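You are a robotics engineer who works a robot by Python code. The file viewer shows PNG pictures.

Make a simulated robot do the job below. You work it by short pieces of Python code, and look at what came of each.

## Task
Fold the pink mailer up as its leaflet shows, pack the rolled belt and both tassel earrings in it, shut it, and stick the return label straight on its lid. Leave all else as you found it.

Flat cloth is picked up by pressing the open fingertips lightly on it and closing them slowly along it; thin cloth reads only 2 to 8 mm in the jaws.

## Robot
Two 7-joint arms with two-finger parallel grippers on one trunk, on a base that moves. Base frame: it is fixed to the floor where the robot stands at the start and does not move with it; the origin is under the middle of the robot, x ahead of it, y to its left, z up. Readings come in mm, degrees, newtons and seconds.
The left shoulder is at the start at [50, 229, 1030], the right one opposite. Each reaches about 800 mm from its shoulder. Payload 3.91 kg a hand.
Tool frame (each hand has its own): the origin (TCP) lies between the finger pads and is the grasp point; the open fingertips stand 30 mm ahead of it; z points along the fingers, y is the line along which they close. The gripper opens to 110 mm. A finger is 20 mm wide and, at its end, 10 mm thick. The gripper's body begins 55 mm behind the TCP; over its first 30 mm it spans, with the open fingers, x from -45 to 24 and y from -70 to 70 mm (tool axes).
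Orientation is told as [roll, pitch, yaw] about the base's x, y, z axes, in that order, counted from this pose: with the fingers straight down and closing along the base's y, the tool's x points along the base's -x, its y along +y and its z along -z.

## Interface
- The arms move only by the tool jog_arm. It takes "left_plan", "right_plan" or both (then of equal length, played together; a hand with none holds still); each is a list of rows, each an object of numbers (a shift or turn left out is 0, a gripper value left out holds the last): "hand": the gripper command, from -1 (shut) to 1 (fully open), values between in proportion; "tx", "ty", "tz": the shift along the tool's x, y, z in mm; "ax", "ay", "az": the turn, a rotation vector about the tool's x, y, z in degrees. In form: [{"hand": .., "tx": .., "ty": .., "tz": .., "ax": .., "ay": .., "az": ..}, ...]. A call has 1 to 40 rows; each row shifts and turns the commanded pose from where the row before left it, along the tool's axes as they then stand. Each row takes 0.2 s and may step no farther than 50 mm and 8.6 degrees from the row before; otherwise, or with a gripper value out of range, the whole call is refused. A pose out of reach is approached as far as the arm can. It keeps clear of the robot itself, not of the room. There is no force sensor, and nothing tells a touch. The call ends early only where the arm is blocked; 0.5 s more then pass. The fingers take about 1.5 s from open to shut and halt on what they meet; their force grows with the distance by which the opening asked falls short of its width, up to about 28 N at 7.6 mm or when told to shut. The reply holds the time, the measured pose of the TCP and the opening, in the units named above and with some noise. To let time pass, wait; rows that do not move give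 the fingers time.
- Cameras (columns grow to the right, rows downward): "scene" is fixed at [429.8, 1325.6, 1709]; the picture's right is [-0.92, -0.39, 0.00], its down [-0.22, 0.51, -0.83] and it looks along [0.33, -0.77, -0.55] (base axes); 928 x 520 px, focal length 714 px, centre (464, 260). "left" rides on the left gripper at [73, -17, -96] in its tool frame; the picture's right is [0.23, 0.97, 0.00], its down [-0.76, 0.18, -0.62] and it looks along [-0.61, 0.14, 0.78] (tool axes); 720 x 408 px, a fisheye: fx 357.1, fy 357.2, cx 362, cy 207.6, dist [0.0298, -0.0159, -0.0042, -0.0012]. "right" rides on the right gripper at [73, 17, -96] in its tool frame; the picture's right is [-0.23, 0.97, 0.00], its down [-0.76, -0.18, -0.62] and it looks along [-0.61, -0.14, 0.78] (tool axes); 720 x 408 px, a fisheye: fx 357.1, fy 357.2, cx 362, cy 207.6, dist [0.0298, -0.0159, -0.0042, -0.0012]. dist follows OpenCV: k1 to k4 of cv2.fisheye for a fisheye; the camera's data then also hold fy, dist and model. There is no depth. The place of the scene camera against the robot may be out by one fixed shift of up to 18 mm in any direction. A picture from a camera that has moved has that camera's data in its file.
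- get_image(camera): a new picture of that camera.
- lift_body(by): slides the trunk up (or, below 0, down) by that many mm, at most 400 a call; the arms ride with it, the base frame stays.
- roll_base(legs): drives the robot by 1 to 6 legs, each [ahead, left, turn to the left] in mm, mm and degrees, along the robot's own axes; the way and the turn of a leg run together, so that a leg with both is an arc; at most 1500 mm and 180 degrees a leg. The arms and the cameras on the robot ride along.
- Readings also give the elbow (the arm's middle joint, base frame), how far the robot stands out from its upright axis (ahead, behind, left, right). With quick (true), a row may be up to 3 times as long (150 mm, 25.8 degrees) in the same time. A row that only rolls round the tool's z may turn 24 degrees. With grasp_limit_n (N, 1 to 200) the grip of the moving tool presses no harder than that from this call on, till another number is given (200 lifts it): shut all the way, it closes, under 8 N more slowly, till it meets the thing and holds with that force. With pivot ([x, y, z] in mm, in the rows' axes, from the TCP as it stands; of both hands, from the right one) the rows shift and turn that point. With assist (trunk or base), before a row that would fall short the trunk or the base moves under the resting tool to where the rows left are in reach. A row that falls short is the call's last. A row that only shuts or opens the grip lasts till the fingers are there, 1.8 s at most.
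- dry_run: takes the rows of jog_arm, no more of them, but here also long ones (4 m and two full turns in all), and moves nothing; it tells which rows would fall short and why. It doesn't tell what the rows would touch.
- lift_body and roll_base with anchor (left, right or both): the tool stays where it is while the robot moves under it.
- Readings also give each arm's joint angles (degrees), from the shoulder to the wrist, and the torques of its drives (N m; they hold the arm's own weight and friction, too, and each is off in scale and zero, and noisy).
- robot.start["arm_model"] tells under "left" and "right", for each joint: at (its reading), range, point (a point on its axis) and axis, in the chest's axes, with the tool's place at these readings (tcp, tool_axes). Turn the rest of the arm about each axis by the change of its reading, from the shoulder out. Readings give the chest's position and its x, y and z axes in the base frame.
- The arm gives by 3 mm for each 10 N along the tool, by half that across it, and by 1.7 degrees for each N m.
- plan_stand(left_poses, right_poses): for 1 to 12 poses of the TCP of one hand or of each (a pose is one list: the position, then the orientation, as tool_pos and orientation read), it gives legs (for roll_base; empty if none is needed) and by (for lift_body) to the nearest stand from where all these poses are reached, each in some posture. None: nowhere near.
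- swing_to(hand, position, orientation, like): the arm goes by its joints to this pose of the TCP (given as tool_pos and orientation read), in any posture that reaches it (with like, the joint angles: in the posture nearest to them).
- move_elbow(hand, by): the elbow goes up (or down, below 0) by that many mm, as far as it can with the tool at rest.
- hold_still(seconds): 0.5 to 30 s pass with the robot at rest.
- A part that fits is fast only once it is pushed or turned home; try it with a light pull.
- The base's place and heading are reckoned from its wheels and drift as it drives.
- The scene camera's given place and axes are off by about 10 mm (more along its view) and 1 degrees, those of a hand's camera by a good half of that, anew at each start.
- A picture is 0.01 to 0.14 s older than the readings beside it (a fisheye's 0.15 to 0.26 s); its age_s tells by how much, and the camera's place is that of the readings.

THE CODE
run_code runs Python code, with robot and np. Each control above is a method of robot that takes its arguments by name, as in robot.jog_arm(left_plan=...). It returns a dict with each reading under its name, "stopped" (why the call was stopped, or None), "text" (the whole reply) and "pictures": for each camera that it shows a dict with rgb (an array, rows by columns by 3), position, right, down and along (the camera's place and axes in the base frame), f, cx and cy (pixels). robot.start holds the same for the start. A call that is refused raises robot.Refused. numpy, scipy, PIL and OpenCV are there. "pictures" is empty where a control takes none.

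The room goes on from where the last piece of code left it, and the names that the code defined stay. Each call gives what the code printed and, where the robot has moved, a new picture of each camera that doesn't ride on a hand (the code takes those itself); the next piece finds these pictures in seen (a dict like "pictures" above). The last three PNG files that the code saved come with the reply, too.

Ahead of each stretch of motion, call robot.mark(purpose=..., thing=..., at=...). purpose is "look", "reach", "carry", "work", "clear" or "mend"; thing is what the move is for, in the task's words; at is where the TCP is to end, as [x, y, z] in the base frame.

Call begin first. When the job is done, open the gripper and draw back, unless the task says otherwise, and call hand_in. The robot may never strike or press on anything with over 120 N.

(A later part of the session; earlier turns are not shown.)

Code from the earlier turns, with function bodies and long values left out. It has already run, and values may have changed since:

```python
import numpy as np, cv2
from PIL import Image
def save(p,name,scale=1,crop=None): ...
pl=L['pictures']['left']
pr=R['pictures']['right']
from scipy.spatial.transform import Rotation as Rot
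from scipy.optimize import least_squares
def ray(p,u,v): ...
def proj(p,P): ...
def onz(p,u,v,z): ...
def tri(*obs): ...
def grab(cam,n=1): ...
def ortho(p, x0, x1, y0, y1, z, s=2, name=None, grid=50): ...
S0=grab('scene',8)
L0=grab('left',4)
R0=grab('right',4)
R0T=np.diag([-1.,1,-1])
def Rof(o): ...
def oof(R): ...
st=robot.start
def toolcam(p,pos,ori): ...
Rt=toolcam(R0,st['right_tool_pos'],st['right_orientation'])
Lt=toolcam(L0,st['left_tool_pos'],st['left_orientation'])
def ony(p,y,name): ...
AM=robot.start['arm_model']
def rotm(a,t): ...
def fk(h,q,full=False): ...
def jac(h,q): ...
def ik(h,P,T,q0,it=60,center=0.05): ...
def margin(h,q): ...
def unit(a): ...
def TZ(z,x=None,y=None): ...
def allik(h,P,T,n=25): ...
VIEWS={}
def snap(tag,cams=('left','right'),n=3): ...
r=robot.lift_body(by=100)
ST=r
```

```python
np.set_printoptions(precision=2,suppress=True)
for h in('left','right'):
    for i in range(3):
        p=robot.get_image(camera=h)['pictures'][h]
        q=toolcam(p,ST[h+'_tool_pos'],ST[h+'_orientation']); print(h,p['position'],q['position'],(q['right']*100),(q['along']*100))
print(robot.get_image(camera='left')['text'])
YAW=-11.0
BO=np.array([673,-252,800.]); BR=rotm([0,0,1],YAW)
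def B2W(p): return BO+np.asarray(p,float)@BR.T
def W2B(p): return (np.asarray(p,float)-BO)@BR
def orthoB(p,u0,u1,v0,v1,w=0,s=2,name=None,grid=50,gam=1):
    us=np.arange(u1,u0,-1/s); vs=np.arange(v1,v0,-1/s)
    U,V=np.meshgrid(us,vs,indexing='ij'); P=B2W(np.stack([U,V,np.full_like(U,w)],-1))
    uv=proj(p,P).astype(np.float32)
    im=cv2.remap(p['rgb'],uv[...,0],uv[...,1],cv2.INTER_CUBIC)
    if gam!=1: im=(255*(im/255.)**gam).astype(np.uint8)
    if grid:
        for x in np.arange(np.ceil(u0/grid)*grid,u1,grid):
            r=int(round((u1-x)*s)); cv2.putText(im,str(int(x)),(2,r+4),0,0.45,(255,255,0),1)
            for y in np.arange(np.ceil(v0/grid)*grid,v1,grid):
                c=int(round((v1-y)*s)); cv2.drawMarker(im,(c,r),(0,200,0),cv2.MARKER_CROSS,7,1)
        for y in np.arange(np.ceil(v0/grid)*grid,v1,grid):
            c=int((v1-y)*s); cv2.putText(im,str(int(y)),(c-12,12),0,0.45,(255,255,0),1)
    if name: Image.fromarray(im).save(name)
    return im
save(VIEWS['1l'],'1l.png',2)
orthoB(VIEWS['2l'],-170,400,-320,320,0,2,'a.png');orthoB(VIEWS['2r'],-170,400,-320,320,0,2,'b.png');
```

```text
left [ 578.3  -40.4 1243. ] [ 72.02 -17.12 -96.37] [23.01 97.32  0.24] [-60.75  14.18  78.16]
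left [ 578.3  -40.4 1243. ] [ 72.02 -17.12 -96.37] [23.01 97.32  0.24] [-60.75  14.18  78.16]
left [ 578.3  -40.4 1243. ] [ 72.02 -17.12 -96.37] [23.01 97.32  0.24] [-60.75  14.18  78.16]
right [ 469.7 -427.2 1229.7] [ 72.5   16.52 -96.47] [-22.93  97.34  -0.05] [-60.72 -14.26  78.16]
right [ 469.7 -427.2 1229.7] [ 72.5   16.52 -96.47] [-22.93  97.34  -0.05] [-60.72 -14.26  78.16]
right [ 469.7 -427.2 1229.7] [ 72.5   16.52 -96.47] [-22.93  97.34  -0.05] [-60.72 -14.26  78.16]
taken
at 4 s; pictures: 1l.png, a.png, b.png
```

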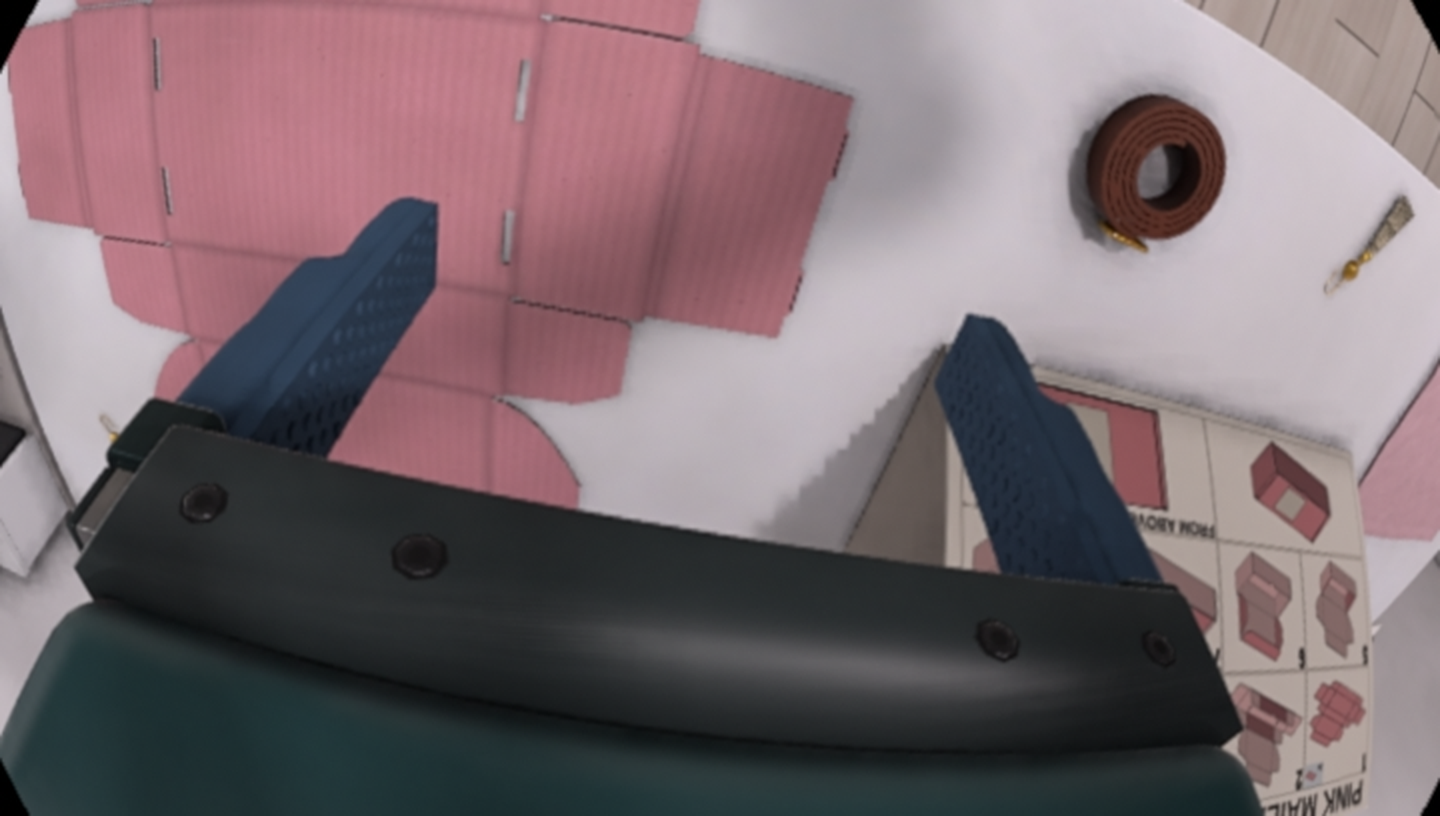

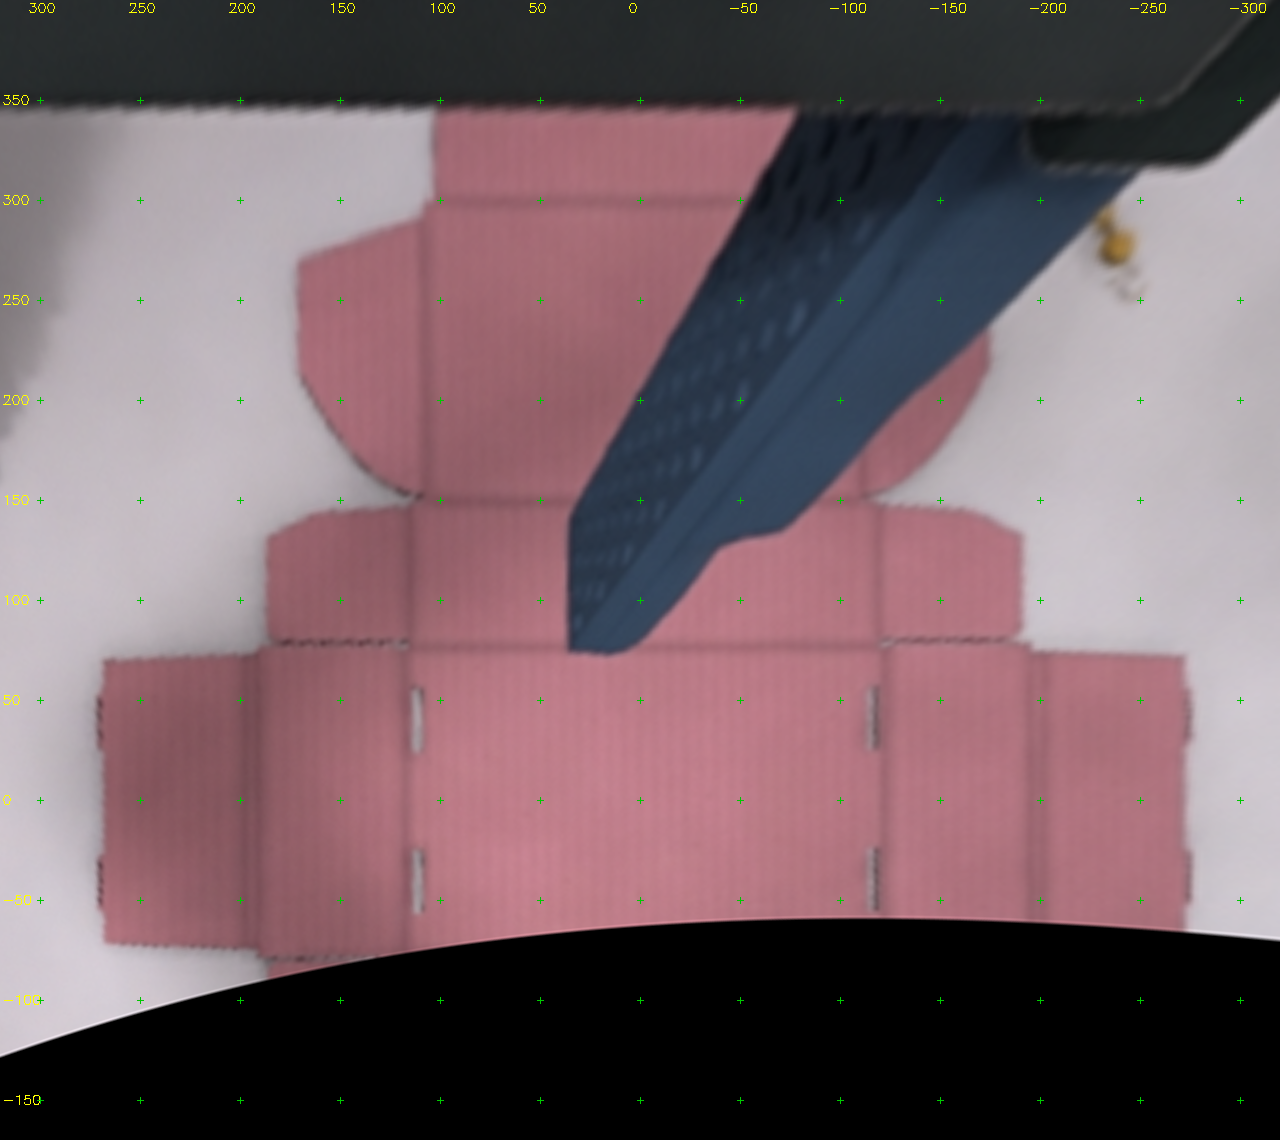

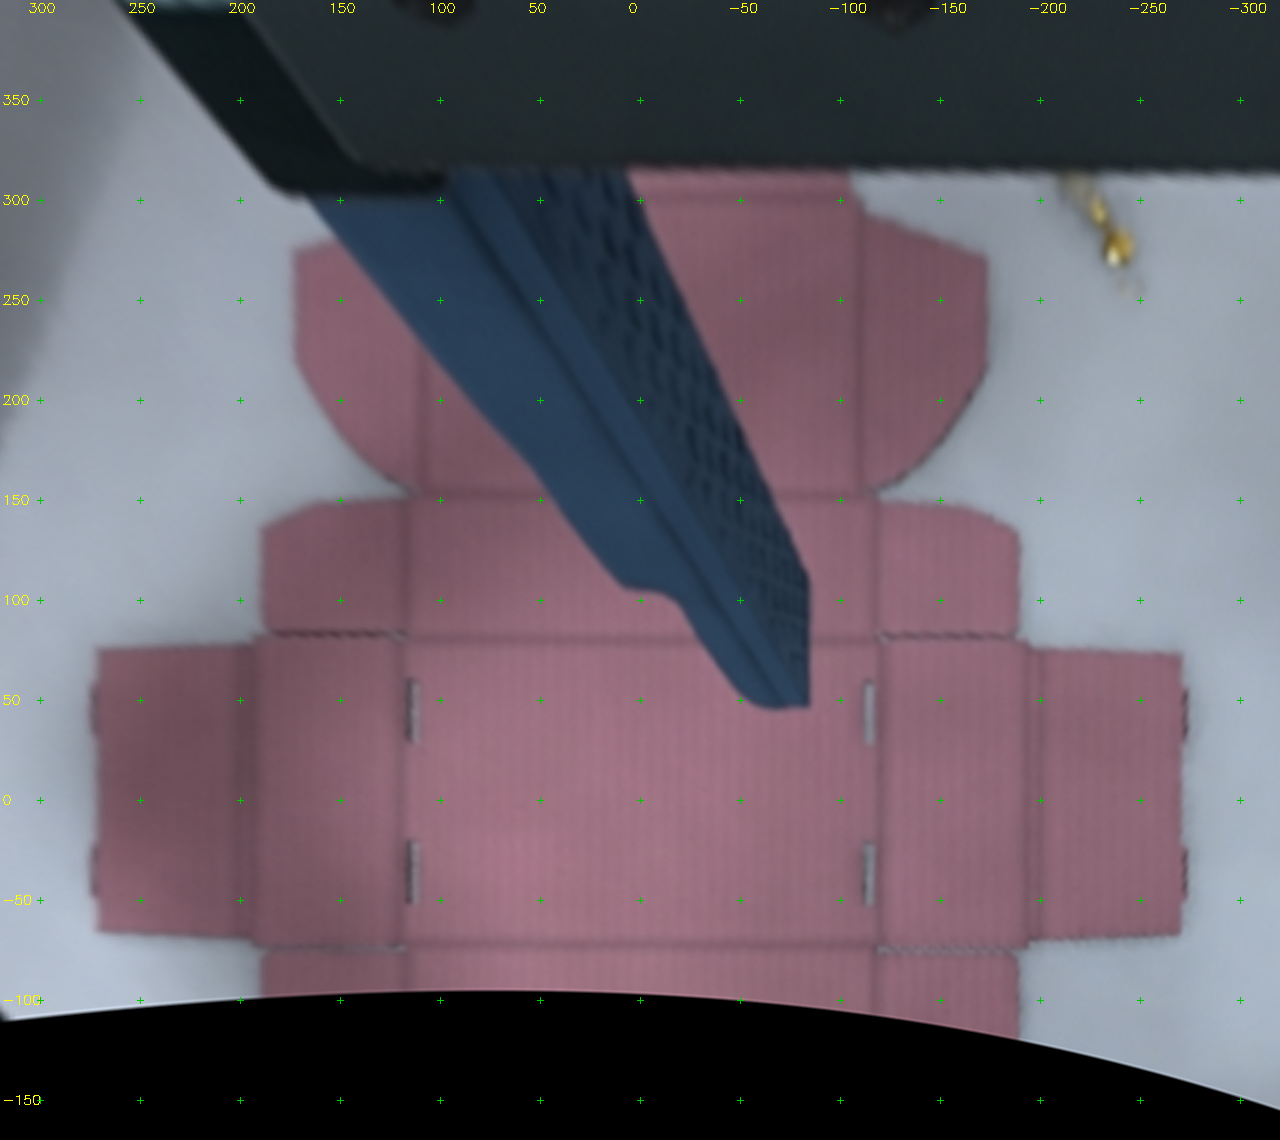

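```python
# nominal mounts
def mount(h):
    s=1 if h=='right' else -1
    al=unit([-0.6073,-0.1422*s,0.7816]); rt=unit([-0.2280*s,0.9737,0]); rt=unit(rt-al*(rt@al)); dn=np.cross(al,rt)
    return np.array([72.4,16.9*s,-96.4]),np.stack([rt,dn,al],1)
def camR(p):
    M=np.stack([p['right'],p['down'],p['along']],1); U,_,Vt=np.linalg.svd(M); return U@Vt
def toolpose(p,h):
    t,M=mount(h); R=camR(p)@M.T; return np.array(p['position'])-R@t,R
for k,h,s in(('0l','left',st),('0r','right',st),('2l','left',ST),('2r','right',ST)):
    P,R=toolpose(VIEWS[k],h); print(k,P,oof(R),s[h+'_tool_pos'],s[h+'_orientation'])
CAL={'left':np.zeros(6),'right':np.zeros(6),'scene':np.zeros(6)}
def corr(p,d):
    R=camR(p); q=dict(p); q['position']=np.array(p['position'])+R@d[:3]; R2=R@Rot.from_rotvec(d[3:],degrees=True).as_matrix()
    q['right'],q['down'],q['along']=R2.T; return q
FE={'sBL':(41,112),'sFL':(-40,112),'sBR':(41,-116),'sFR':(-40,-116),'iBL':(70,268),'iFL':(-71,268),'iBR':(72,-272),'iFR':(-70,-272),
    'eBL':(131,187),'eBR':(133,-191),'nL':(152,112),'nR':(152,-115),'fL':(269,171),'fR':(270,-175),'notch':(-143,0),'eFL':(-133,186),'eFR':(-133,-190)}
VIEWS['S']=S0
ims=[]
for k in ['0l','0r','1l','1r','2l','2r','S']:
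    row=[]
    for f,(u,v) in FE.items():
        if k=='S': u+=17+0.02*v; v+=-17+0.03*v
        us=u+np.arange(25,-25,-.5); vs=v+np.arange(25,-25,-.5); U,V=np.meshgrid(us,vs,indexing='ij')
        uv=proj(VIEWS[k],B2W(np.stack([U,V,0*U],-1))).astype(np.float32); im=cv2.remap(VIEWS[k]['rgb'],uv[...,0],uv[...,1],cv2.INTER_CUBIC)
        cv2.drawMarker(im,(50,50),(0,255,0),cv2.MARKER_CROSS,7,1); im[:,0]=255; im[0]=255; row.append(im)
    ims.append(np.hstack(row))
Image.fromarray(np.vstack(ims)).save('a.png')
```

```text
0l [ 426.56  202.95 1045.76] [ 0.    0.03 -0.04] [425.4, 202.9, 1046.8] [0.0, 0.1, -0.1]
0r [ 394.8  -230.27 1033.34] [ 0.01  0.05 -0.06] [393.2, -230.5, 1033.9] [0.1, 0.0, -0.1]
2l [ 652.44  -37.66 1146.48] [ -0.13   0.07 -10.87] [652.1, -37.3, 1146.5] [0.0, 0.1, -11.0]
2r [ 537.41 -457.5  1133.17] [  0.03   0.1  -10.97] [537.6, -457.1, 1133.1] [0.0, 0.1, -10.9]
at 4 s; pictures: a.png
```

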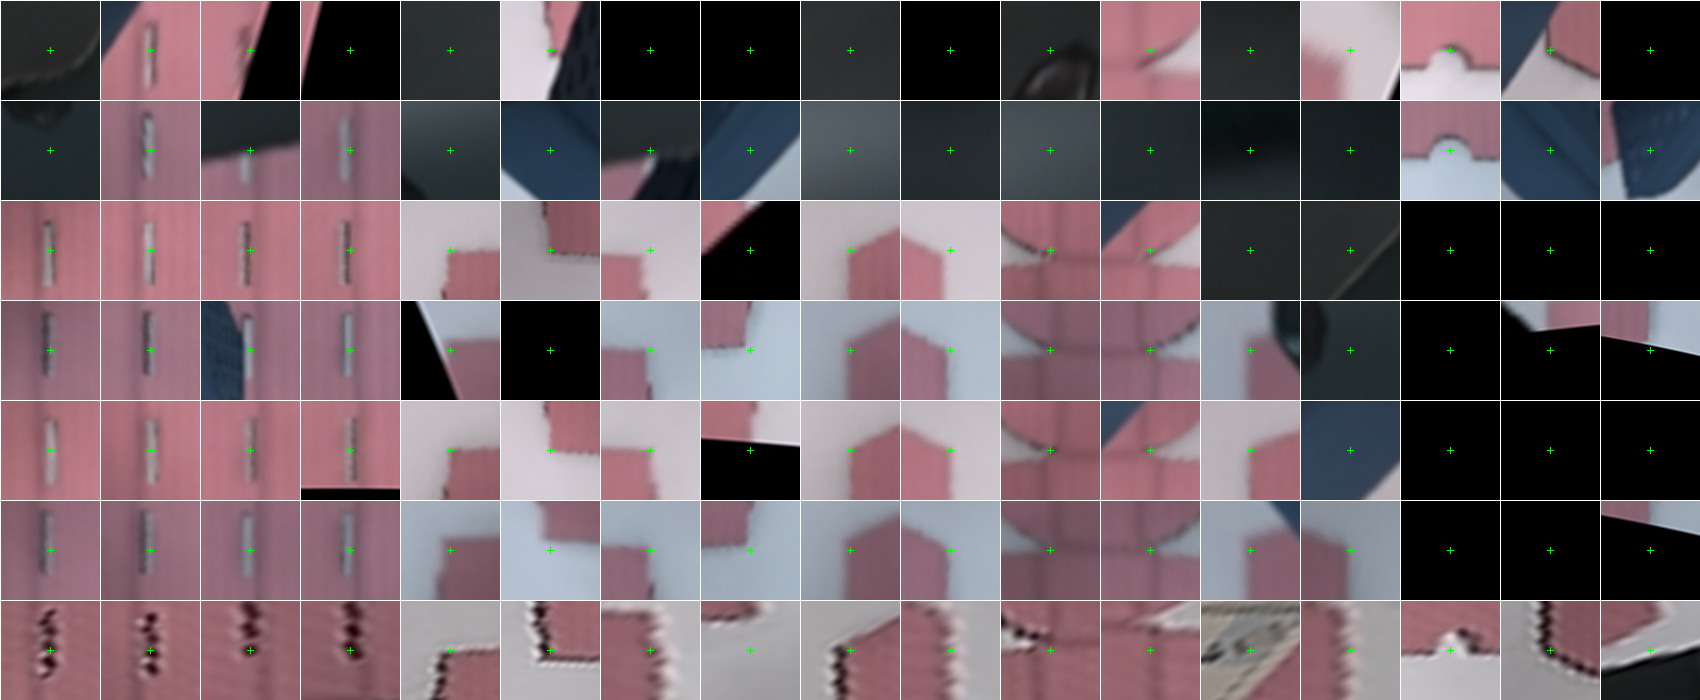

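```python
from scipy.ndimage import map_coordinates, gaussian_filter1d
def samp(p,P):
    uv=proj(p,P); out=np.stack([map_coordinates(p['rgb'][...,c].astype(float),[uv[...,1],uv[...,0]],order=1,cval=0) for c in range(3)],-1); return out,uv
# segments: name, p0,p1 (u,v) for +v side, outward normal sign chosen by inside point, kind
SEG=[('inE',(-18,270),(18,270),'e',(0,1)),('inS',(72.5,210),(71,262),'e',(1,0)),('inS2',(-72.5,210),(-71,262),'e',(-1,0)),
 ('earE',(88,189),(126,189),'e',(0,1)),('earE2',(-88,189),(-126,189),'e',(0,1)),('earT',(146.5,135),(144,160),'e',(1,0)),('earT2',(-146.5,135),(-144,160),'e',(-1,0)),
 ('fw',(-149,20),(-149,110),'e',(-1,0)),('flE',(222,173),(262,173),'e',(0,1)),('flT',(288,120),(271,165),'e',(1,0.35)),('tkS',(308,104),(345,104),'e',(0,1)),('tkT',(366,0),(366,80),'e',(1,0)),
 ('cB',(77,0),(77,105),'c',(1,0)),('cF',(-77,0),(-77,105),'c',(-1,0)),('cL',(150,0),(150,100),'c',(1,0)),('cT',(299,0),(299,95),'c',(1,0)),('cFl',(160,109),(285,109),'c',(0,1)),('cE',(85,116),(140,116),'c',(0,1)),('cE2',(-85,116),(-140,116),'c',(0,1)),('cS',(-18,119),(18,119),'c',(0,1))]
def edges(p,off=lambda P:P,rng=9):
    obs=[]
    for si,(n,a,b,kind,nr) in enumerate(SEG):
        a=np.array(a,float);b=np.array(b,float); nr=unit(nr)
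        for sg in(1,-1):
            m=np.array([1,sg])
            for t in np.linspace(0,1,max(2,int(np.linalg.norm(b-a)/15)+1)):
                c=(a+(b-a)*t)*m; N=nr*m; T=np.array([-N[1],N[0]]); s=np.arange(-rng-3,rng+3.01,.25)
                G=c+s[:,None,None]*N+np.arange(-4,4.1,1)[None,:,None]*T
                P=off(B2W(np.concatenate([G,np.zeros(G.shape[:2]+(1,))],-1))); I,uv=samp(p,P)
                if I.sum(-1).min()<120: continue
                pk=((I[...,0]-I[...,1])); 
                if kind=='e':
                    if pk[:6].min()<25 or pk[-6:].max()>15 or I[-6:,:,1].min()<105: continue
                    y=pk.mean(1); hi=y[:8].mean(); lo=y[-8:].mean(); e=s[0]+np.clip((y-lo)/(hi-lo),0,1.1).sum()*.25-.125
                else:
                    if pk.min()<20: continue
                    y=I.sum(-1).mean(1); y=gaussian_filter1d(y,14,mode='nearest')-gaussian_filter1d(y,5,mode='nearest'); y[:12]=0;y[-12:]=0
                    if y.max()<5: continue
                    e=s[y.argmax()]
                q=c+e*N; obs.append((si,sg,proj(p,off(B2W([q[0],q[1],0])))))
    return obs
OBS={k:edges(VIEWS[k]) for k in['0l','0r','1l','1r','2l','2r']}
print({k:len(v) for k,v in OBS.items()})
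FC={'right':[(proj(Rt,[x,y,z]),sx,sy) for x,y,z,sx,sy in[(-11.2,-55,33,-1,-1),(7.6,-55,33.2,1,-1),(-12.7,55,33.7,-1,1),(6.6,55,33.8,1,1)]],
    'left':[(proj(Lt,[x,y,z]),sx,sy) for x,y,z,sx,sy in[(3.0,-55,15.1,-1,-1),(19.5,-55,15.4,1,-1),(-14,55,41.2,-1,1),(6.8,55,41.2,1,1)]]}
FL={'right':[(proj(Rt,[x,y,z]),sx,sy) for x,y,z,sx,sy in[(-10.8,-55,-18,-1,-1),(7.7,-55,-30,1,-1),(-12.3,55,-18,-1,1),(6.8,55,-30,1,1)]],
    'left':[(proj(Lt,[x,y,z]),sx,sy) for x,y,z,sx,sy in[(3.7,-55,-28,-1,-1),(20.2,-55,-35,1,-1),(-13.4,55,-15,-1,1),(7.0,55,-30,1,1)]]}
def tcam(h,d):
    t,M=mount(h); p={k:L0[k] for k in('f','fy','cx','cy','dist','model')}; p['position']=t; p['right'],p['down'],p['along']=M.T; return corr(p,d)
def resid(x,keys):
    cal={'left':x[0:6],'right':x[6:12]}; z,du,dv,dy=x[12:16]; od=x[16:19]; pw,tz=x[19:21]; so=x[21:]
    res=[]
    for k in keys:
        h='left' if k[-1]=='l' else 'right'; p=corr(VIEWS[k],cal[h])
        for si,sg,uv in OBS[k]:
            P=onz(p,*uv,z)
            if k[0]=='0': P=rotm([0,0,1],od[2])@P+[od[0],od[1],0]
            b=rotm([0,0,1],-dy)@(W2B(P)-[du,dv,0]); b=b[:2]*[1,sg]
            n,a,e,kind,nr=SEG[si]; a=np.array(a,float); e=np.array(e,float); T=unit(e-a); N=np.array([-T[1],T[0]]); N*=np.sign(N@nr)
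            res.append(((b-a)@N-so[si])/0.6)
    for h in cal:
        p=tcam(h,cal[h])
        for uv,sx,sy in FC[h]: res+=list((proj(p,[sx*pw,sy*55,tz])-uv)/0.5)
        for uv,sx,sy in FL[h]:
            o,d=ray(p,*uv); res.append(((o+d*(sy*55-o[1])/d[1])[0]-sx*pw)/0.5)
        res+=list(cal[h][:3]/4)+list(cal[h][3:]/0.5)
    nm=[s[0] for s in SEG]
    for a in('inS','earE','earT','cE'): res.append((so[nm.index(a)]-so[nm.index(a+'2')])/0.2)
    res.append((so[nm.index('cB')]-so[nm.index('cF')])/0.1)
    res+=[od[0]/4,od[1]/4,od[2]/0.4,(pw-9.5)/1,(tz-30)/0.7]+list(so/10)
    return np.array(res)
x0=np.r_[np.zeros(12),800,0,0,0,0,0,0,9.5,30,np.zeros(len(SEG))]
sol=least_squares(resid,x0,args=(list(OBS),),loss='soft_l1'); x=sol.x
sd=np.sqrt(np.diag(np.linalg.inv(sol.jac.T@sol.jac)))
print(x[:21]);print(sd[:21]); print({s[0]:round(o,1) for s,o in zip(SEG,x[21:])}); print(np.median(np.abs(sol.fun)),sol.fun[-70:-28])
```

```text
{'0l': 66, '0r': 42, '1l': 60, '1r': 81, '2l': 85, '2r': 107}
[  4.92   4.89   2.45   0.4    0.    -0.32   0.15   0.68  -1.39  -0.02
   0.02  -0.48 796.21   3.53   1.24   0.35  -2.79  -0.04   0.06   9.51
  30.02]
[0.2  0.48 0.67 0.06 0.04 0.04 0.22 0.48 0.66 0.05 0.05 0.04 0.91 0.46
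 0.24 0.05 0.51 0.75 0.06 0.1  0.69]
{'inE': np.float64(2.8), 'inS': np.float64(0.8), 'inS2': np.float64(0.9), 'earE': np.float64(1.5), 'earE2': np.float64(1.5), 'earT': np.float64(0.8), 'earT2': np.float64(0.7), 'fw': np.float64(0.9), 'flE': np.float64(1.4), 'flT': np.float64(3.0), 'tkS': np.float64(1.3), 'tkT': np.float64(0.0), 'cB': np.float64(-0.2), 'cF': np.float64(-0.2), 'cL': np.float64(-0.2), 'cT': np.float64(1.7), 'cFl': np.float64(1.1), 'cE': np.float64(2.1), 'cE2': np.float64(1.9), 'cS': np.float64(2.0)}
0.5767178531583568 [-0.3  -0.29  0.02  0.    0.69 -0.56  0.7  -0.22 -1.5  -1.23 -1.98 -0.58
  0.23  0.25  1.63  0.85  1.23  1.22  0.61  0.81  0.01 -0.64 -0.91  1.21
 -1.31  0.54  2.39  0.11  3.28  0.38  0.16 -0.68 -0.61 -0.85  0.04  0.17
 -0.35 -0.04  0.04 -0.96 -0.75 -0.09]
at 4 s; pictures: none, as the robot has not moved
```

```python
from scipy.spatial.transform import Slerp
CAL['left']=x[0:6].copy(); CAL['right']=x[6:12].copy()
BO=B2W([x[13],x[14],0]); BO[2]=x[12]; YAW+=x[15]; BR=rotm([0,0,1],YAW); print(BO,YAW)
def cam(h,n=2):
    p=grab(h,n); q=corr(p,CAL[h]); q['raw']={k:v for k,v in p.items() if k!='rgb'}; return q
def meas(h):
    return toolpose(robot.get_image(camera=h)['pictures'][h],h)
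CMD={h:list(meas(h))+[110.] for h in('left','right')}
def pose(pt,T,at=(0,0,30)):
    "box-frame point pt for tool point at; T tool axes in the box frame -> world TCP,R"
    R=BR@T; return B2W(pt)-R@np.array(at,float),R
def interp(h,wps,start=None,vmax=45,wmax=8):
    P,R,g=start or CMD[h]; out=[]
    for w in wps:
        P1,R1=w[0],w[1]; g1=w[2] if len(w)>2 and w[2] is not None else g
        rv=Rot.from_matrix(R.T@R1).as_rotvec(); n=max(1,int(np.ceil(np.linalg.norm(P1-P)/vmax)),int(np.ceil(np.degrees(np.linalg.norm(rv))/wmax)))
        if len(w)>3: n=max(n,w[3])
        for i in range(1,n+1):
            t=i/n; out.append((P+(P1-P)*t,R@Rot.from_rotvec(rv*t).as_matrix(),g+(g1-g)*t))
        P,R,g=P1,R1,g1
    return out
def torows(h,seq):
    P,R,g=CMD[h]; rows=[]
    for P1,R1,g1 in seq:
        t=R.T@(P1-P); a=Rot.from_matrix(R.T@R1).as_rotvec(degrees=True)
        row=dict(tx=float(t[0]),ty=float(t[1]),tz=float(t[2]),ax=float(a[0]),ay=float(a[1]),az=float(a[2]))
        if abs(g1-g)>1e-6: row['hand']=float(np.clip(g1/55-1,-1,1))
        rows.append(row); P,R,g=P1,R1,g1
    return rows
LOG=[]
def status(hs=('left','right')):
    for h in hs:
        P,R=meas(h); dP=(P-CMD[h][0])@BR; dR=Rot.from_matrix(R@CMD[h][1].T).as_rotvec(degrees=True)@BR
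        print(h,'tip',W2B(P+R@[0,0,30]),'dev',dP,'rot',dR,'open',ST[h+'_gripper_width'],'q',np.round(ST[h+'_joint angles']),'tq',ST[h+'_joint torques'])
def run(left=None,right=None,quiet=False,**kw):
    global ST
    seqs={h:list(s) for h,s in(('left',left),('right',right)) if s}
    n=max(len(s) for s in seqs.values())
    for h,s in seqs.items(): s+= [s[-1]]*(n-len(s))
    for i in range(0,n,40):
        r=robot.jog_arm(**{h+'_plan':torows(h,s[i:i+40]) for h,s in seqs.items()},**kw); ST=r; LOG.append(r['text'])
        for h,s in seqs.items(): CMD[h]=list(s[i:i+40][-1])
        extra=[l for l in r['text'].split('\n') if l.split(':')[0] not in robot.start]
        if extra: print('TEXT:',extra)
        if r['stopped']:
            print('STOPPED',r['stopped']); break
    if not quiet: print('t',r['time_s']); status(list(seqs))
    return r
def dry(left=None,right=None):
    r=robot.dry_run(**{h+'_plan':torows(h,s)[:40] for h,s in(('left',left),('right',right)) if s}); print(r['text'])
def chest():
    return np.array(ST['chest position']),np.array(ST['chest axes']).T
def track(h,seq,q=None,show=4):
    c,C=chest(); q=np.array(ST[h+'_joint angles']) if q is None else q
    for i,s in enumerate(seq):
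        q,e=ik(h,C.T@(s[0]-c),C.T@s[1],q,25)
        if i%show==0 or i==len(seq)-1 or e>1: print(i,q.round(),'err',round(e,1),'marg',round(margin(h,q)))
    return q
def handpts(h,g):
    s=1 if h=='right' else -1; pts=[]
    for sy in(-1,1):
        for xx in(-10,10):
            for z,th in((30,0),(30,9),(0,11),(-10,15),(-35,16)): pts.append((xx,sy*(g/2+th),z))
        for xx in(-45,24):
            for z in(-55,-85): pts.append((xx,sy*70,z))
        for z in(-95,-160): pts.append((-68,sy*30,z))
        for xx,z in((92,-100),(60,-90),(100,-125),(75,-130)): pts.append((xx,s*17+sy*22,z))
    for a in range(0,360,45):
        for z in(-140,-230): pts.append((48*np.cos(np.radians(a)),48*np.sin(np.radians(a)),z))
    return np.array(pts,float)
def hp(h,s): return W2B(s[0]+handpts(h,s[2])@s[1].T)
sind=lambda a:np.sin(np.radians(a)); cosd=lambda a:np.cos(np.radians(a))
def earfork(al,th,psi,a,b,g,off=0):
    e1=np.array([cosd(al),0,sind(al)]); n=np.array([-sind(al),0,cosd(al)]); vh=np.array([0,1.,0])
    d=-vh*cosd(th)+n*sind(th); m=n*cosd(th)+vh*sind(th)
    T=TZ(-d*cosd(psi)-e1*sind(psi),y=m)
    return (*pose(np.array([76.8,-118,-0.8])+d*a+e1*b+m*off,T),g)
seq=[earfork(*k,6) for k in[(0,40,0,25,31),(15,40,8,25,31),(30,36,18,24,30),(45,28,27,23,29),(60,18,34,22,28),(75,8,38,22,28),(90,-3,38,22,28),(105,-5,38,22,28),(118,-5,40,22,28)]]
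for s in seq: p=hp('right',s); print(p[:,2].min().round(),handpts('right',6)[p[:,2].argmin()])
q=track('right',seq,np.array([62,10,-51,50,48,-94,28.]),1)
pre=pose([108,-165,90],TZ([0,sind(2.5),-cosd(2.5)],x=[-1,0,0])); print(pre[0],oof(pre[1]))
c,C=chest()
for q in allik('right',C.T@(pre[0]-c),C.T@pre[1],14): print(q.round(),fk('right',q,True)[2][3].round())
```

```text
[ 676.7  -251.45  796.21] -10.649058308849126
6.0 [-10. -12.  30.]
12.0 [ 10. -12.  30.]
15.0 [ 10. -12.  30.]
15.0 [ 10. -12.  30.]
15.0 [ 10. -12.  30.]
17.0 [ 10. -12.  30.]
19.0 [10. -3. 30.]
16.0 [10. 12. 30.]
13.0 [10. 12. 30.]
0 [ 54.  19. -29.  43.  84. -87.   3.] err 0.0 marg 28
1 [ 52.  22. -31.  51.  86. -85.  -4.] err 0.0 marg 30
2 [ 51.  23. -32.  52.  88. -86. -16.] err 0.0 marg 29
3 [ 52.  22. -31.  50.  89. -88. -32.] err 0.0 marg 27
4 [ 52.  22. -32.  49.  90. -90. -50.] err 0.0 marg 25
5 [ 51.  23. -32.  51.  90. -89. -66.] err 0.0 marg 26
6 [ 50.  24. -32.  54.  91. -88. -84.] err 0.0 marg 27
7 [ 42.  29. -30.  68.  90. -79. -91.] err 0.0 marg 36
8 [ 35.  33. -29.  80.  87. -69. -95.] err 0.0 marg 46
[ 752.11 -434.85  916.18] [  2.5    0.   -10.65]
[  89.   23.  -93.   58.  -87.   85. -145.] [ 343. -331.   -6.]
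[  61.  -16.   18.   58.  -24. -115.   -6.] [ 321. -150. -130.]
[ 79.  22. -71.  58.  75. -95.  34.] [ 341. -325.  -51.]
at 4 s; pictures: none, as the robot has not moved
```

```python
robot.mark(purpose='reach',thing='pink mailer: back wall',at=[float(v) for v in pre[0]])
r=robot.swing_to(hand='right',position=[float(v) for v in pre[0]],orientation=[float(v) for v in oof(pre[1])],like=[70,18,-58,58,62,-95,30]); ST=r
print(r['text']); CMD['right']=[pre[0],pre[1],110.]
status()
VIEWS['3r']=grab('right',3); VIEWS['3l']=grab('left',3)
save(VIEWS['3r'],'a.png',2)
```

```text
time_s: 10.2
left_tool_pos: [651.6, -35.8, 1147.8]
left_orientation: [0.0, 0.0, -11.0]
left_gripper_width: 110.1
left_joint angles: [106.6, 43.5, -73.6, 98.2, 107.5, -115.1, 60.5]
left_joint torques: [10.43, -0.72, 6.05, -0.69, 0.16, -0.07, 0.04]
left_elbow: [551.1, 213.8, 1205.9]
right_tool_pos: [752.8, -435.8, 916.3]
right_orientation: [2.5, -0.1, -10.8]
right_gripper_width: 109.9
right_joint angles: [73.9, 19.6, -60.5, 57.7, 66.2, -99.5, 31.8]
right_joint torques: [16.5, 0.69, 4.61, 2.13, 0.1, -0.03, -0.07]
right_elbow: [468.4, -530.9, 1059.3]
trunk travel left (down, up): [-350.0, 153.0]
robot x, y, heading: [192.9, -156.3, -11.1]
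stands out: [647.0, 295.0, 497.0, 390.0]
chest position: [194.8, -156.4, 1129.6]
chest axes: [[0.9818, -0.1899, 0.0], [0.1899, 0.9818, 0.0], [0.0, 0.0, 1.0]]
left tip [-64.98 206.12 320.34] dev [-1.57  0.51  0.07] rot [0.1  0.05 0.01] open 110.1 q [ 107.   44.  -74.   98.  108. -115.   60.] tq [10.43, -0.72, 6.05, -0.69, 0.16, -0.07, 0.04]
right tip [ 110.26 -163.84   90.4 ] dev [2.19 1.06 0.39] rot [ 0.19 -0.13 -0.05] open 109.9 q [  74.   20.  -60.   58.   66. -100.   32.] tq [16.5, 0.69, 4.61, 2.13, 0.1, -0.03, -0.07]
at 10 s; pictures: scene, a.png
```

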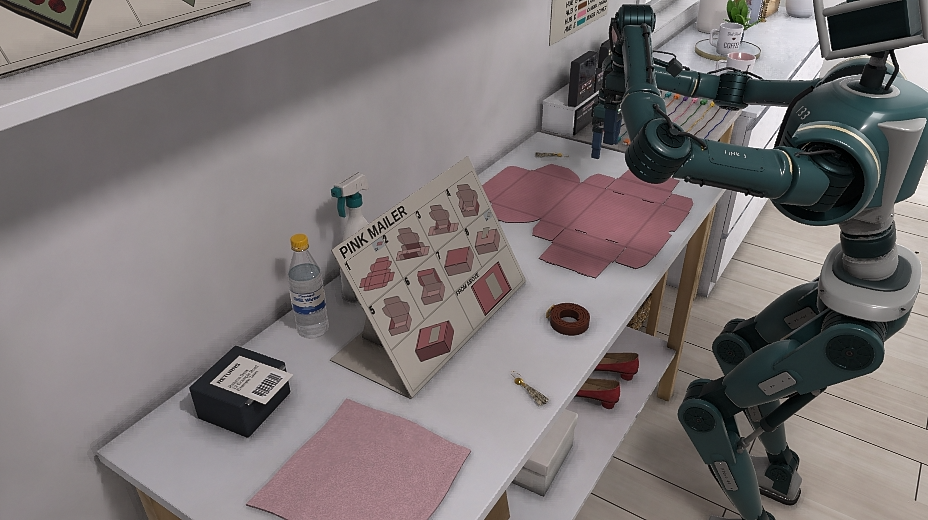

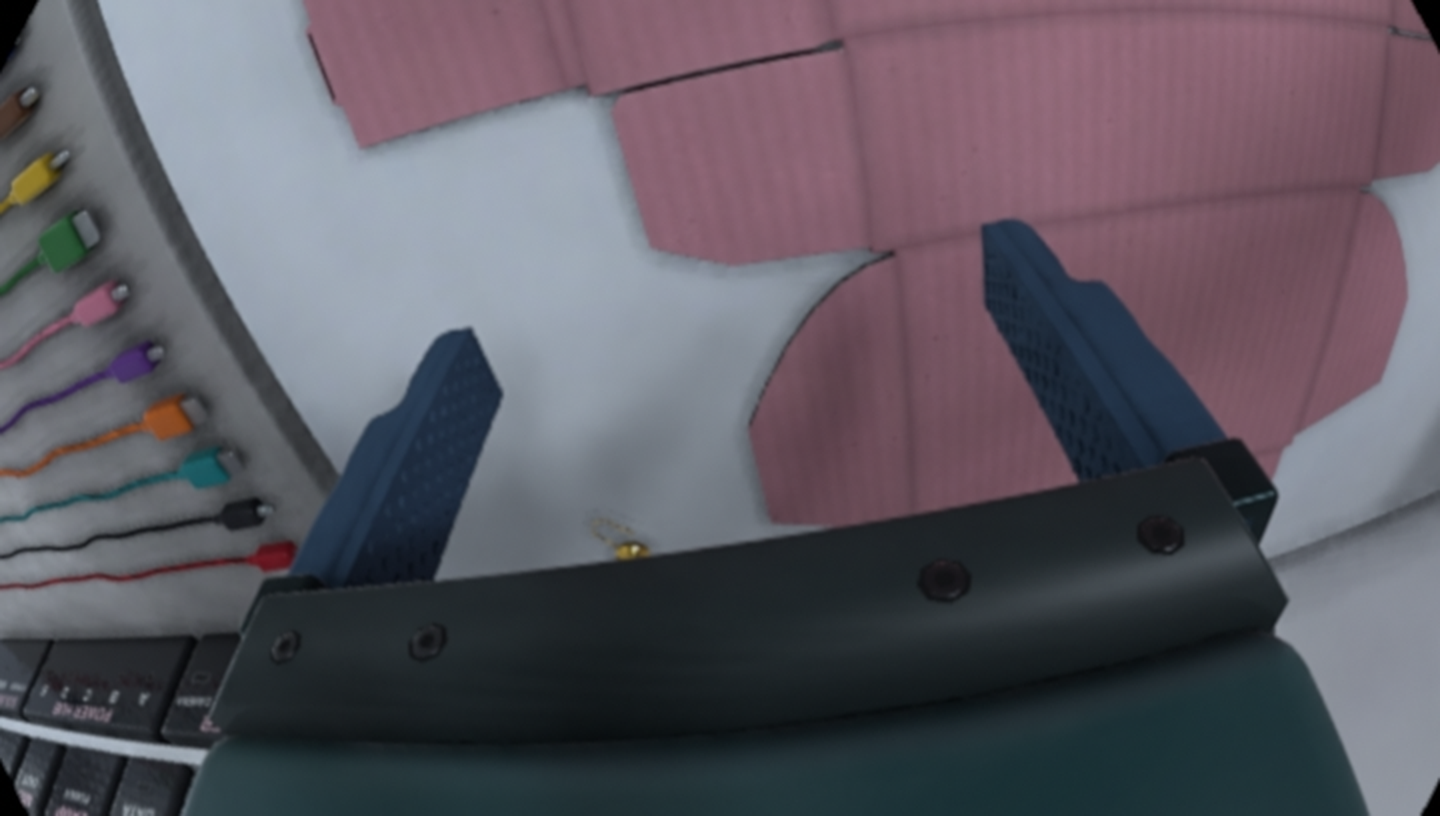

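```python
SEG=[(n,tuple(np.array(a)+o*unit(nr)),tuple(np.array(b)+o*unit(nr)),k,nr) for (n,a,b,k,nr),o in zip(SEG,x[21:])]
OBS={k:edges(VIEWS[k]) for k in['0l','0r','1l','1r','2l','2r','3r']}
x0=x.copy(); x0[13:16]=0; x0[21:]=0
sol=least_squares(resid,x0,args=(list(OBS),),loss='soft_l1'); x=sol.x
print(x[:21]); print({s[0]:float(round(o,1)) for s,o in zip(SEG,x[21:])}); print(np.median(np.abs(sol.fun)))
orthoB(corr(VIEWS['3r'],x[6:12]),40,200,-290,-90,x[12]-BO[2],6,'a.png',10)
for i in range(3):
    r=robot.dry_run(right_plan=[dict(tz=1.)]); print(r['text'])
print(r.keys())
```

```text
[  5.05   4.58   1.83   0.21   0.03  -0.37  -0.23   0.24  -1.14  -0.21
   0.15  -0.48 797.1    0.74   0.36   0.05  -3.37  -1.09   0.15   9.53
  29.86]
{'inE': -0.2, 'inS': -0.1, 'inS2': 0.0, 'earE': -0.0, 'earE2': -0.1, 'earT': 0.4, 'earT2': 0.3, 'fw': 0.3, 'flE': 0.3, 'flT': 0.9, 'tkS': 0.3, 'tkT': -0.0, 'cB': 0.1, 'cF': 0.1, 'cL': 0.6, 'cT': 1.1, 'cFl': 0.1, 'cE': 0.0, 'cE2': -0.1, 'cS': -0.2}
0.6092222036204333
every row is in reach
every row is in reach
every row is in reach
dict_keys(['stopped', 'text', 'every row is in reach', 'pictures'])
at 10 s; pictures: scene, a.png
```

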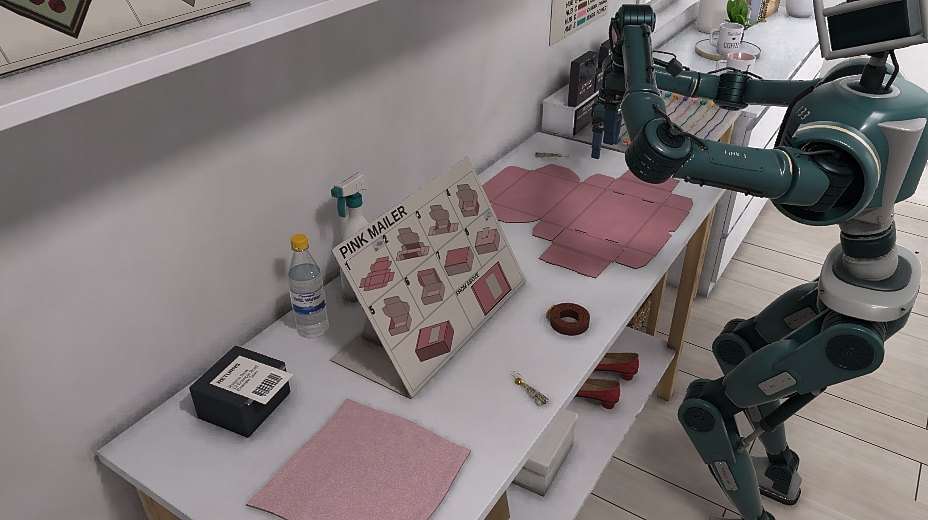

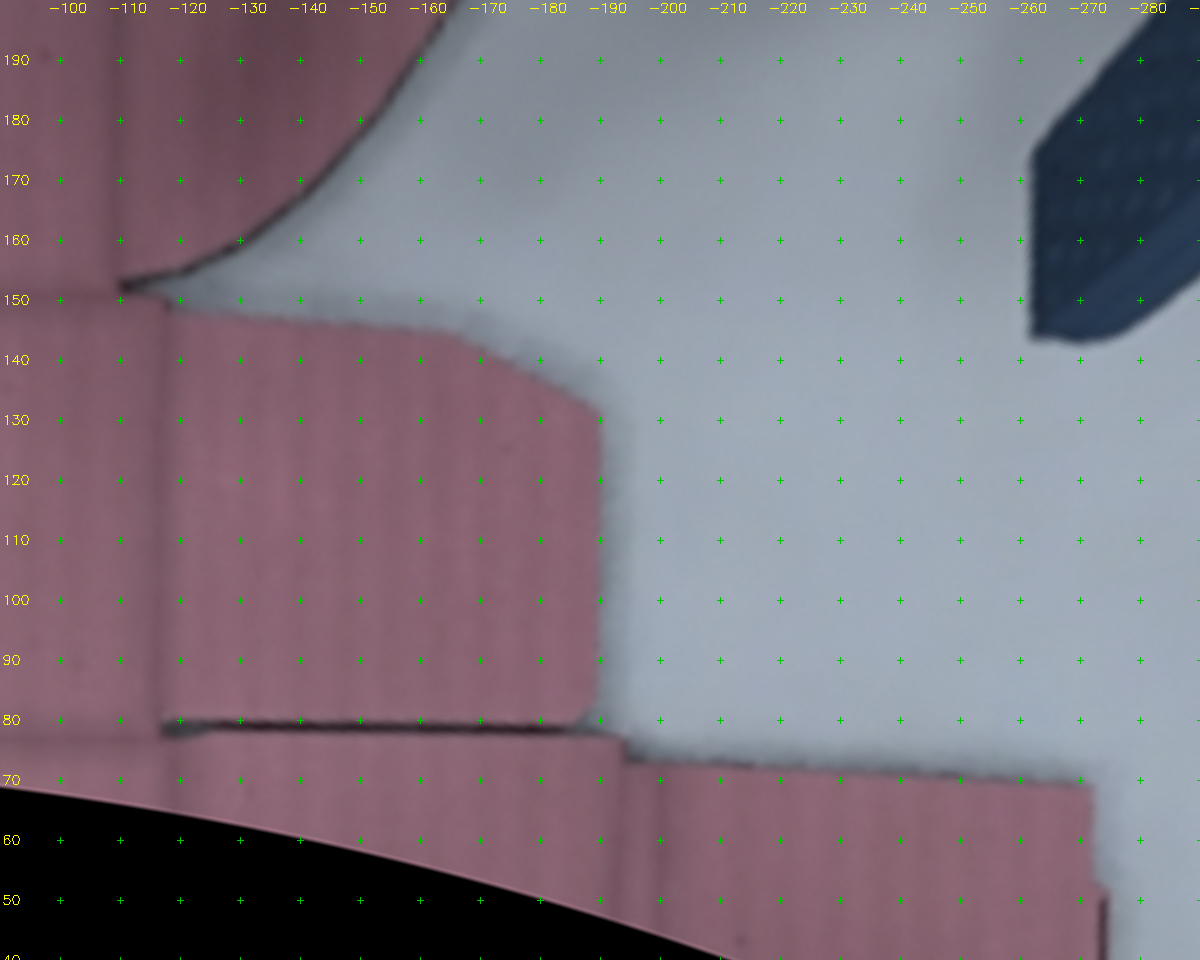

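```python
CAL['left']=x[0:6].copy(); CAL['right']=x[6:12].copy()
BO=B2W([x[13],x[14],0]); BO[2]=x[12]; YAW+=x[15]; BR=rotm([0,0,1],YAW); print(BO,YAW)
CMD['left'][0]=np.array([651.8,-36.8,1146.8]); CMD['left'][1]=Rof([0,0.03,-11.0])
def lean(fwd=0,side=0,yaw=0):
    "fingers point fwd degrees toward +u and side degrees toward +v; yaw about the vertical"
    return rotm([0,0,1],yaw)@rotm([1,0,0],side)@rotm([0,1,0],-fwd)@R0T
TH=lean(35)
def holdL(w,u=-10,v=-10): return (*pose([u,v,w],TH,(10,0,30)),110)
def padR(v,w,phi,g,u=107): return (*pose([u,v,w],lean(0,phi),(0,-g/2,30)),g)
sl=interp('left',[(*pose([-25,60,120],lean(25),(10,0,30)),110,6),holdL(25)+(4,),holdL(5)+(2,),holdL(-3.5)+(3,)])
sr=interp('right',[padR(-197,15,2.5,64)+(8,),padR(-196,2.5,2.5,64)+(3,)])
dry(sl,sr)
robot.mark(purpose='reach',thing='pink mailer: floor and back wall',at=[float(v) for v in sr[-1][0]])
r=run(sl,sr); print(r['left_tool_pos'],CMD['left'][0],r['right_tool_pos'],CMD['right'][0])
pr=cam('right'); pl=cam('left'); save(pr,'a.png',2); save(pl,'b.png',2)
```

```text
[ 677.49 -251.24  797.1 ] -10.601499513483855
Traceback (most recent call last):
  File "code14", line 13, in <module>
    dry(sl,sr)
    ~~~^^^^^^^
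  File "code11", line 51, in dry
    r=robot.dry_run(**{h+'_plan':torows(h,s)[:40] for h,s in(('left',left),('right',right)) if s}); print(r['text'])
Refused: give rows for one hand, or as many for the one as for the other
at 10 s; pictures: none, as the robot has not moved
```

```python
def dry(left=None,right=None):
    seqs={h:list(s)[:40] for h,s in(('left',left),('right',right)) if s}; n=max(len(s) for s in seqs.values())
    r=robot.dry_run(**{h+'_plan':torows(h,s+[s[-1]]*(n-len(s))) for h,s in seqs.items()}); print(r['text']); return 'every row is in reach' in r['text']
if dry(sl,sr):
    robot.mark(purpose='reach',thing='pink mailer: floor and back wall',at=[float(v) for v in sr[-1][0]])
    r=run(sl,sr); print(r['left_tool_pos'],CMD['left'][0],r['right_tool_pos'],CMD['right'][0])
    pr=cam('right'); pl=cam('left'); save(pr,'a.png',2); save(pl,'b.png',2)
```

```text
every row is in reach
TEXT: ["left joints allow a turn about the tool's z of: [300.0, -130.0]", "right joints allow a turn about the tool's z of: [150.0, -200.0]"]
t 14.1
left tip [ -0.23 -10.09   9.61] dev [ 1.28 -0.1   7.15] rot [-0.04 -0.71  0.09] open 110.1 q [  82.   12. -108.  100.   41.  -77.  102.] tq [4.14, -0.22, 1.99, 0.51, 1.0, 1.04, 0.11]
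right tip [ 106.99 -163.04    5.83] dev [-0.    0.92  1.93] rot [ 0.13  0.02 -0.06] open 64.0 q [ 68.  18. -64.  53.  64. -90.  29.] tq [14.48, -0.67, 3.69, 2.09, 0.23, 0.23, 0.06]
[656.3, -258.3, 832.8] [ 656.96 -257.57  823.91] [752.5, -433.5, 832.3] [ 752.25 -433.44  830.97]
at 14 s; pictures: scene, a.png, b.png
```

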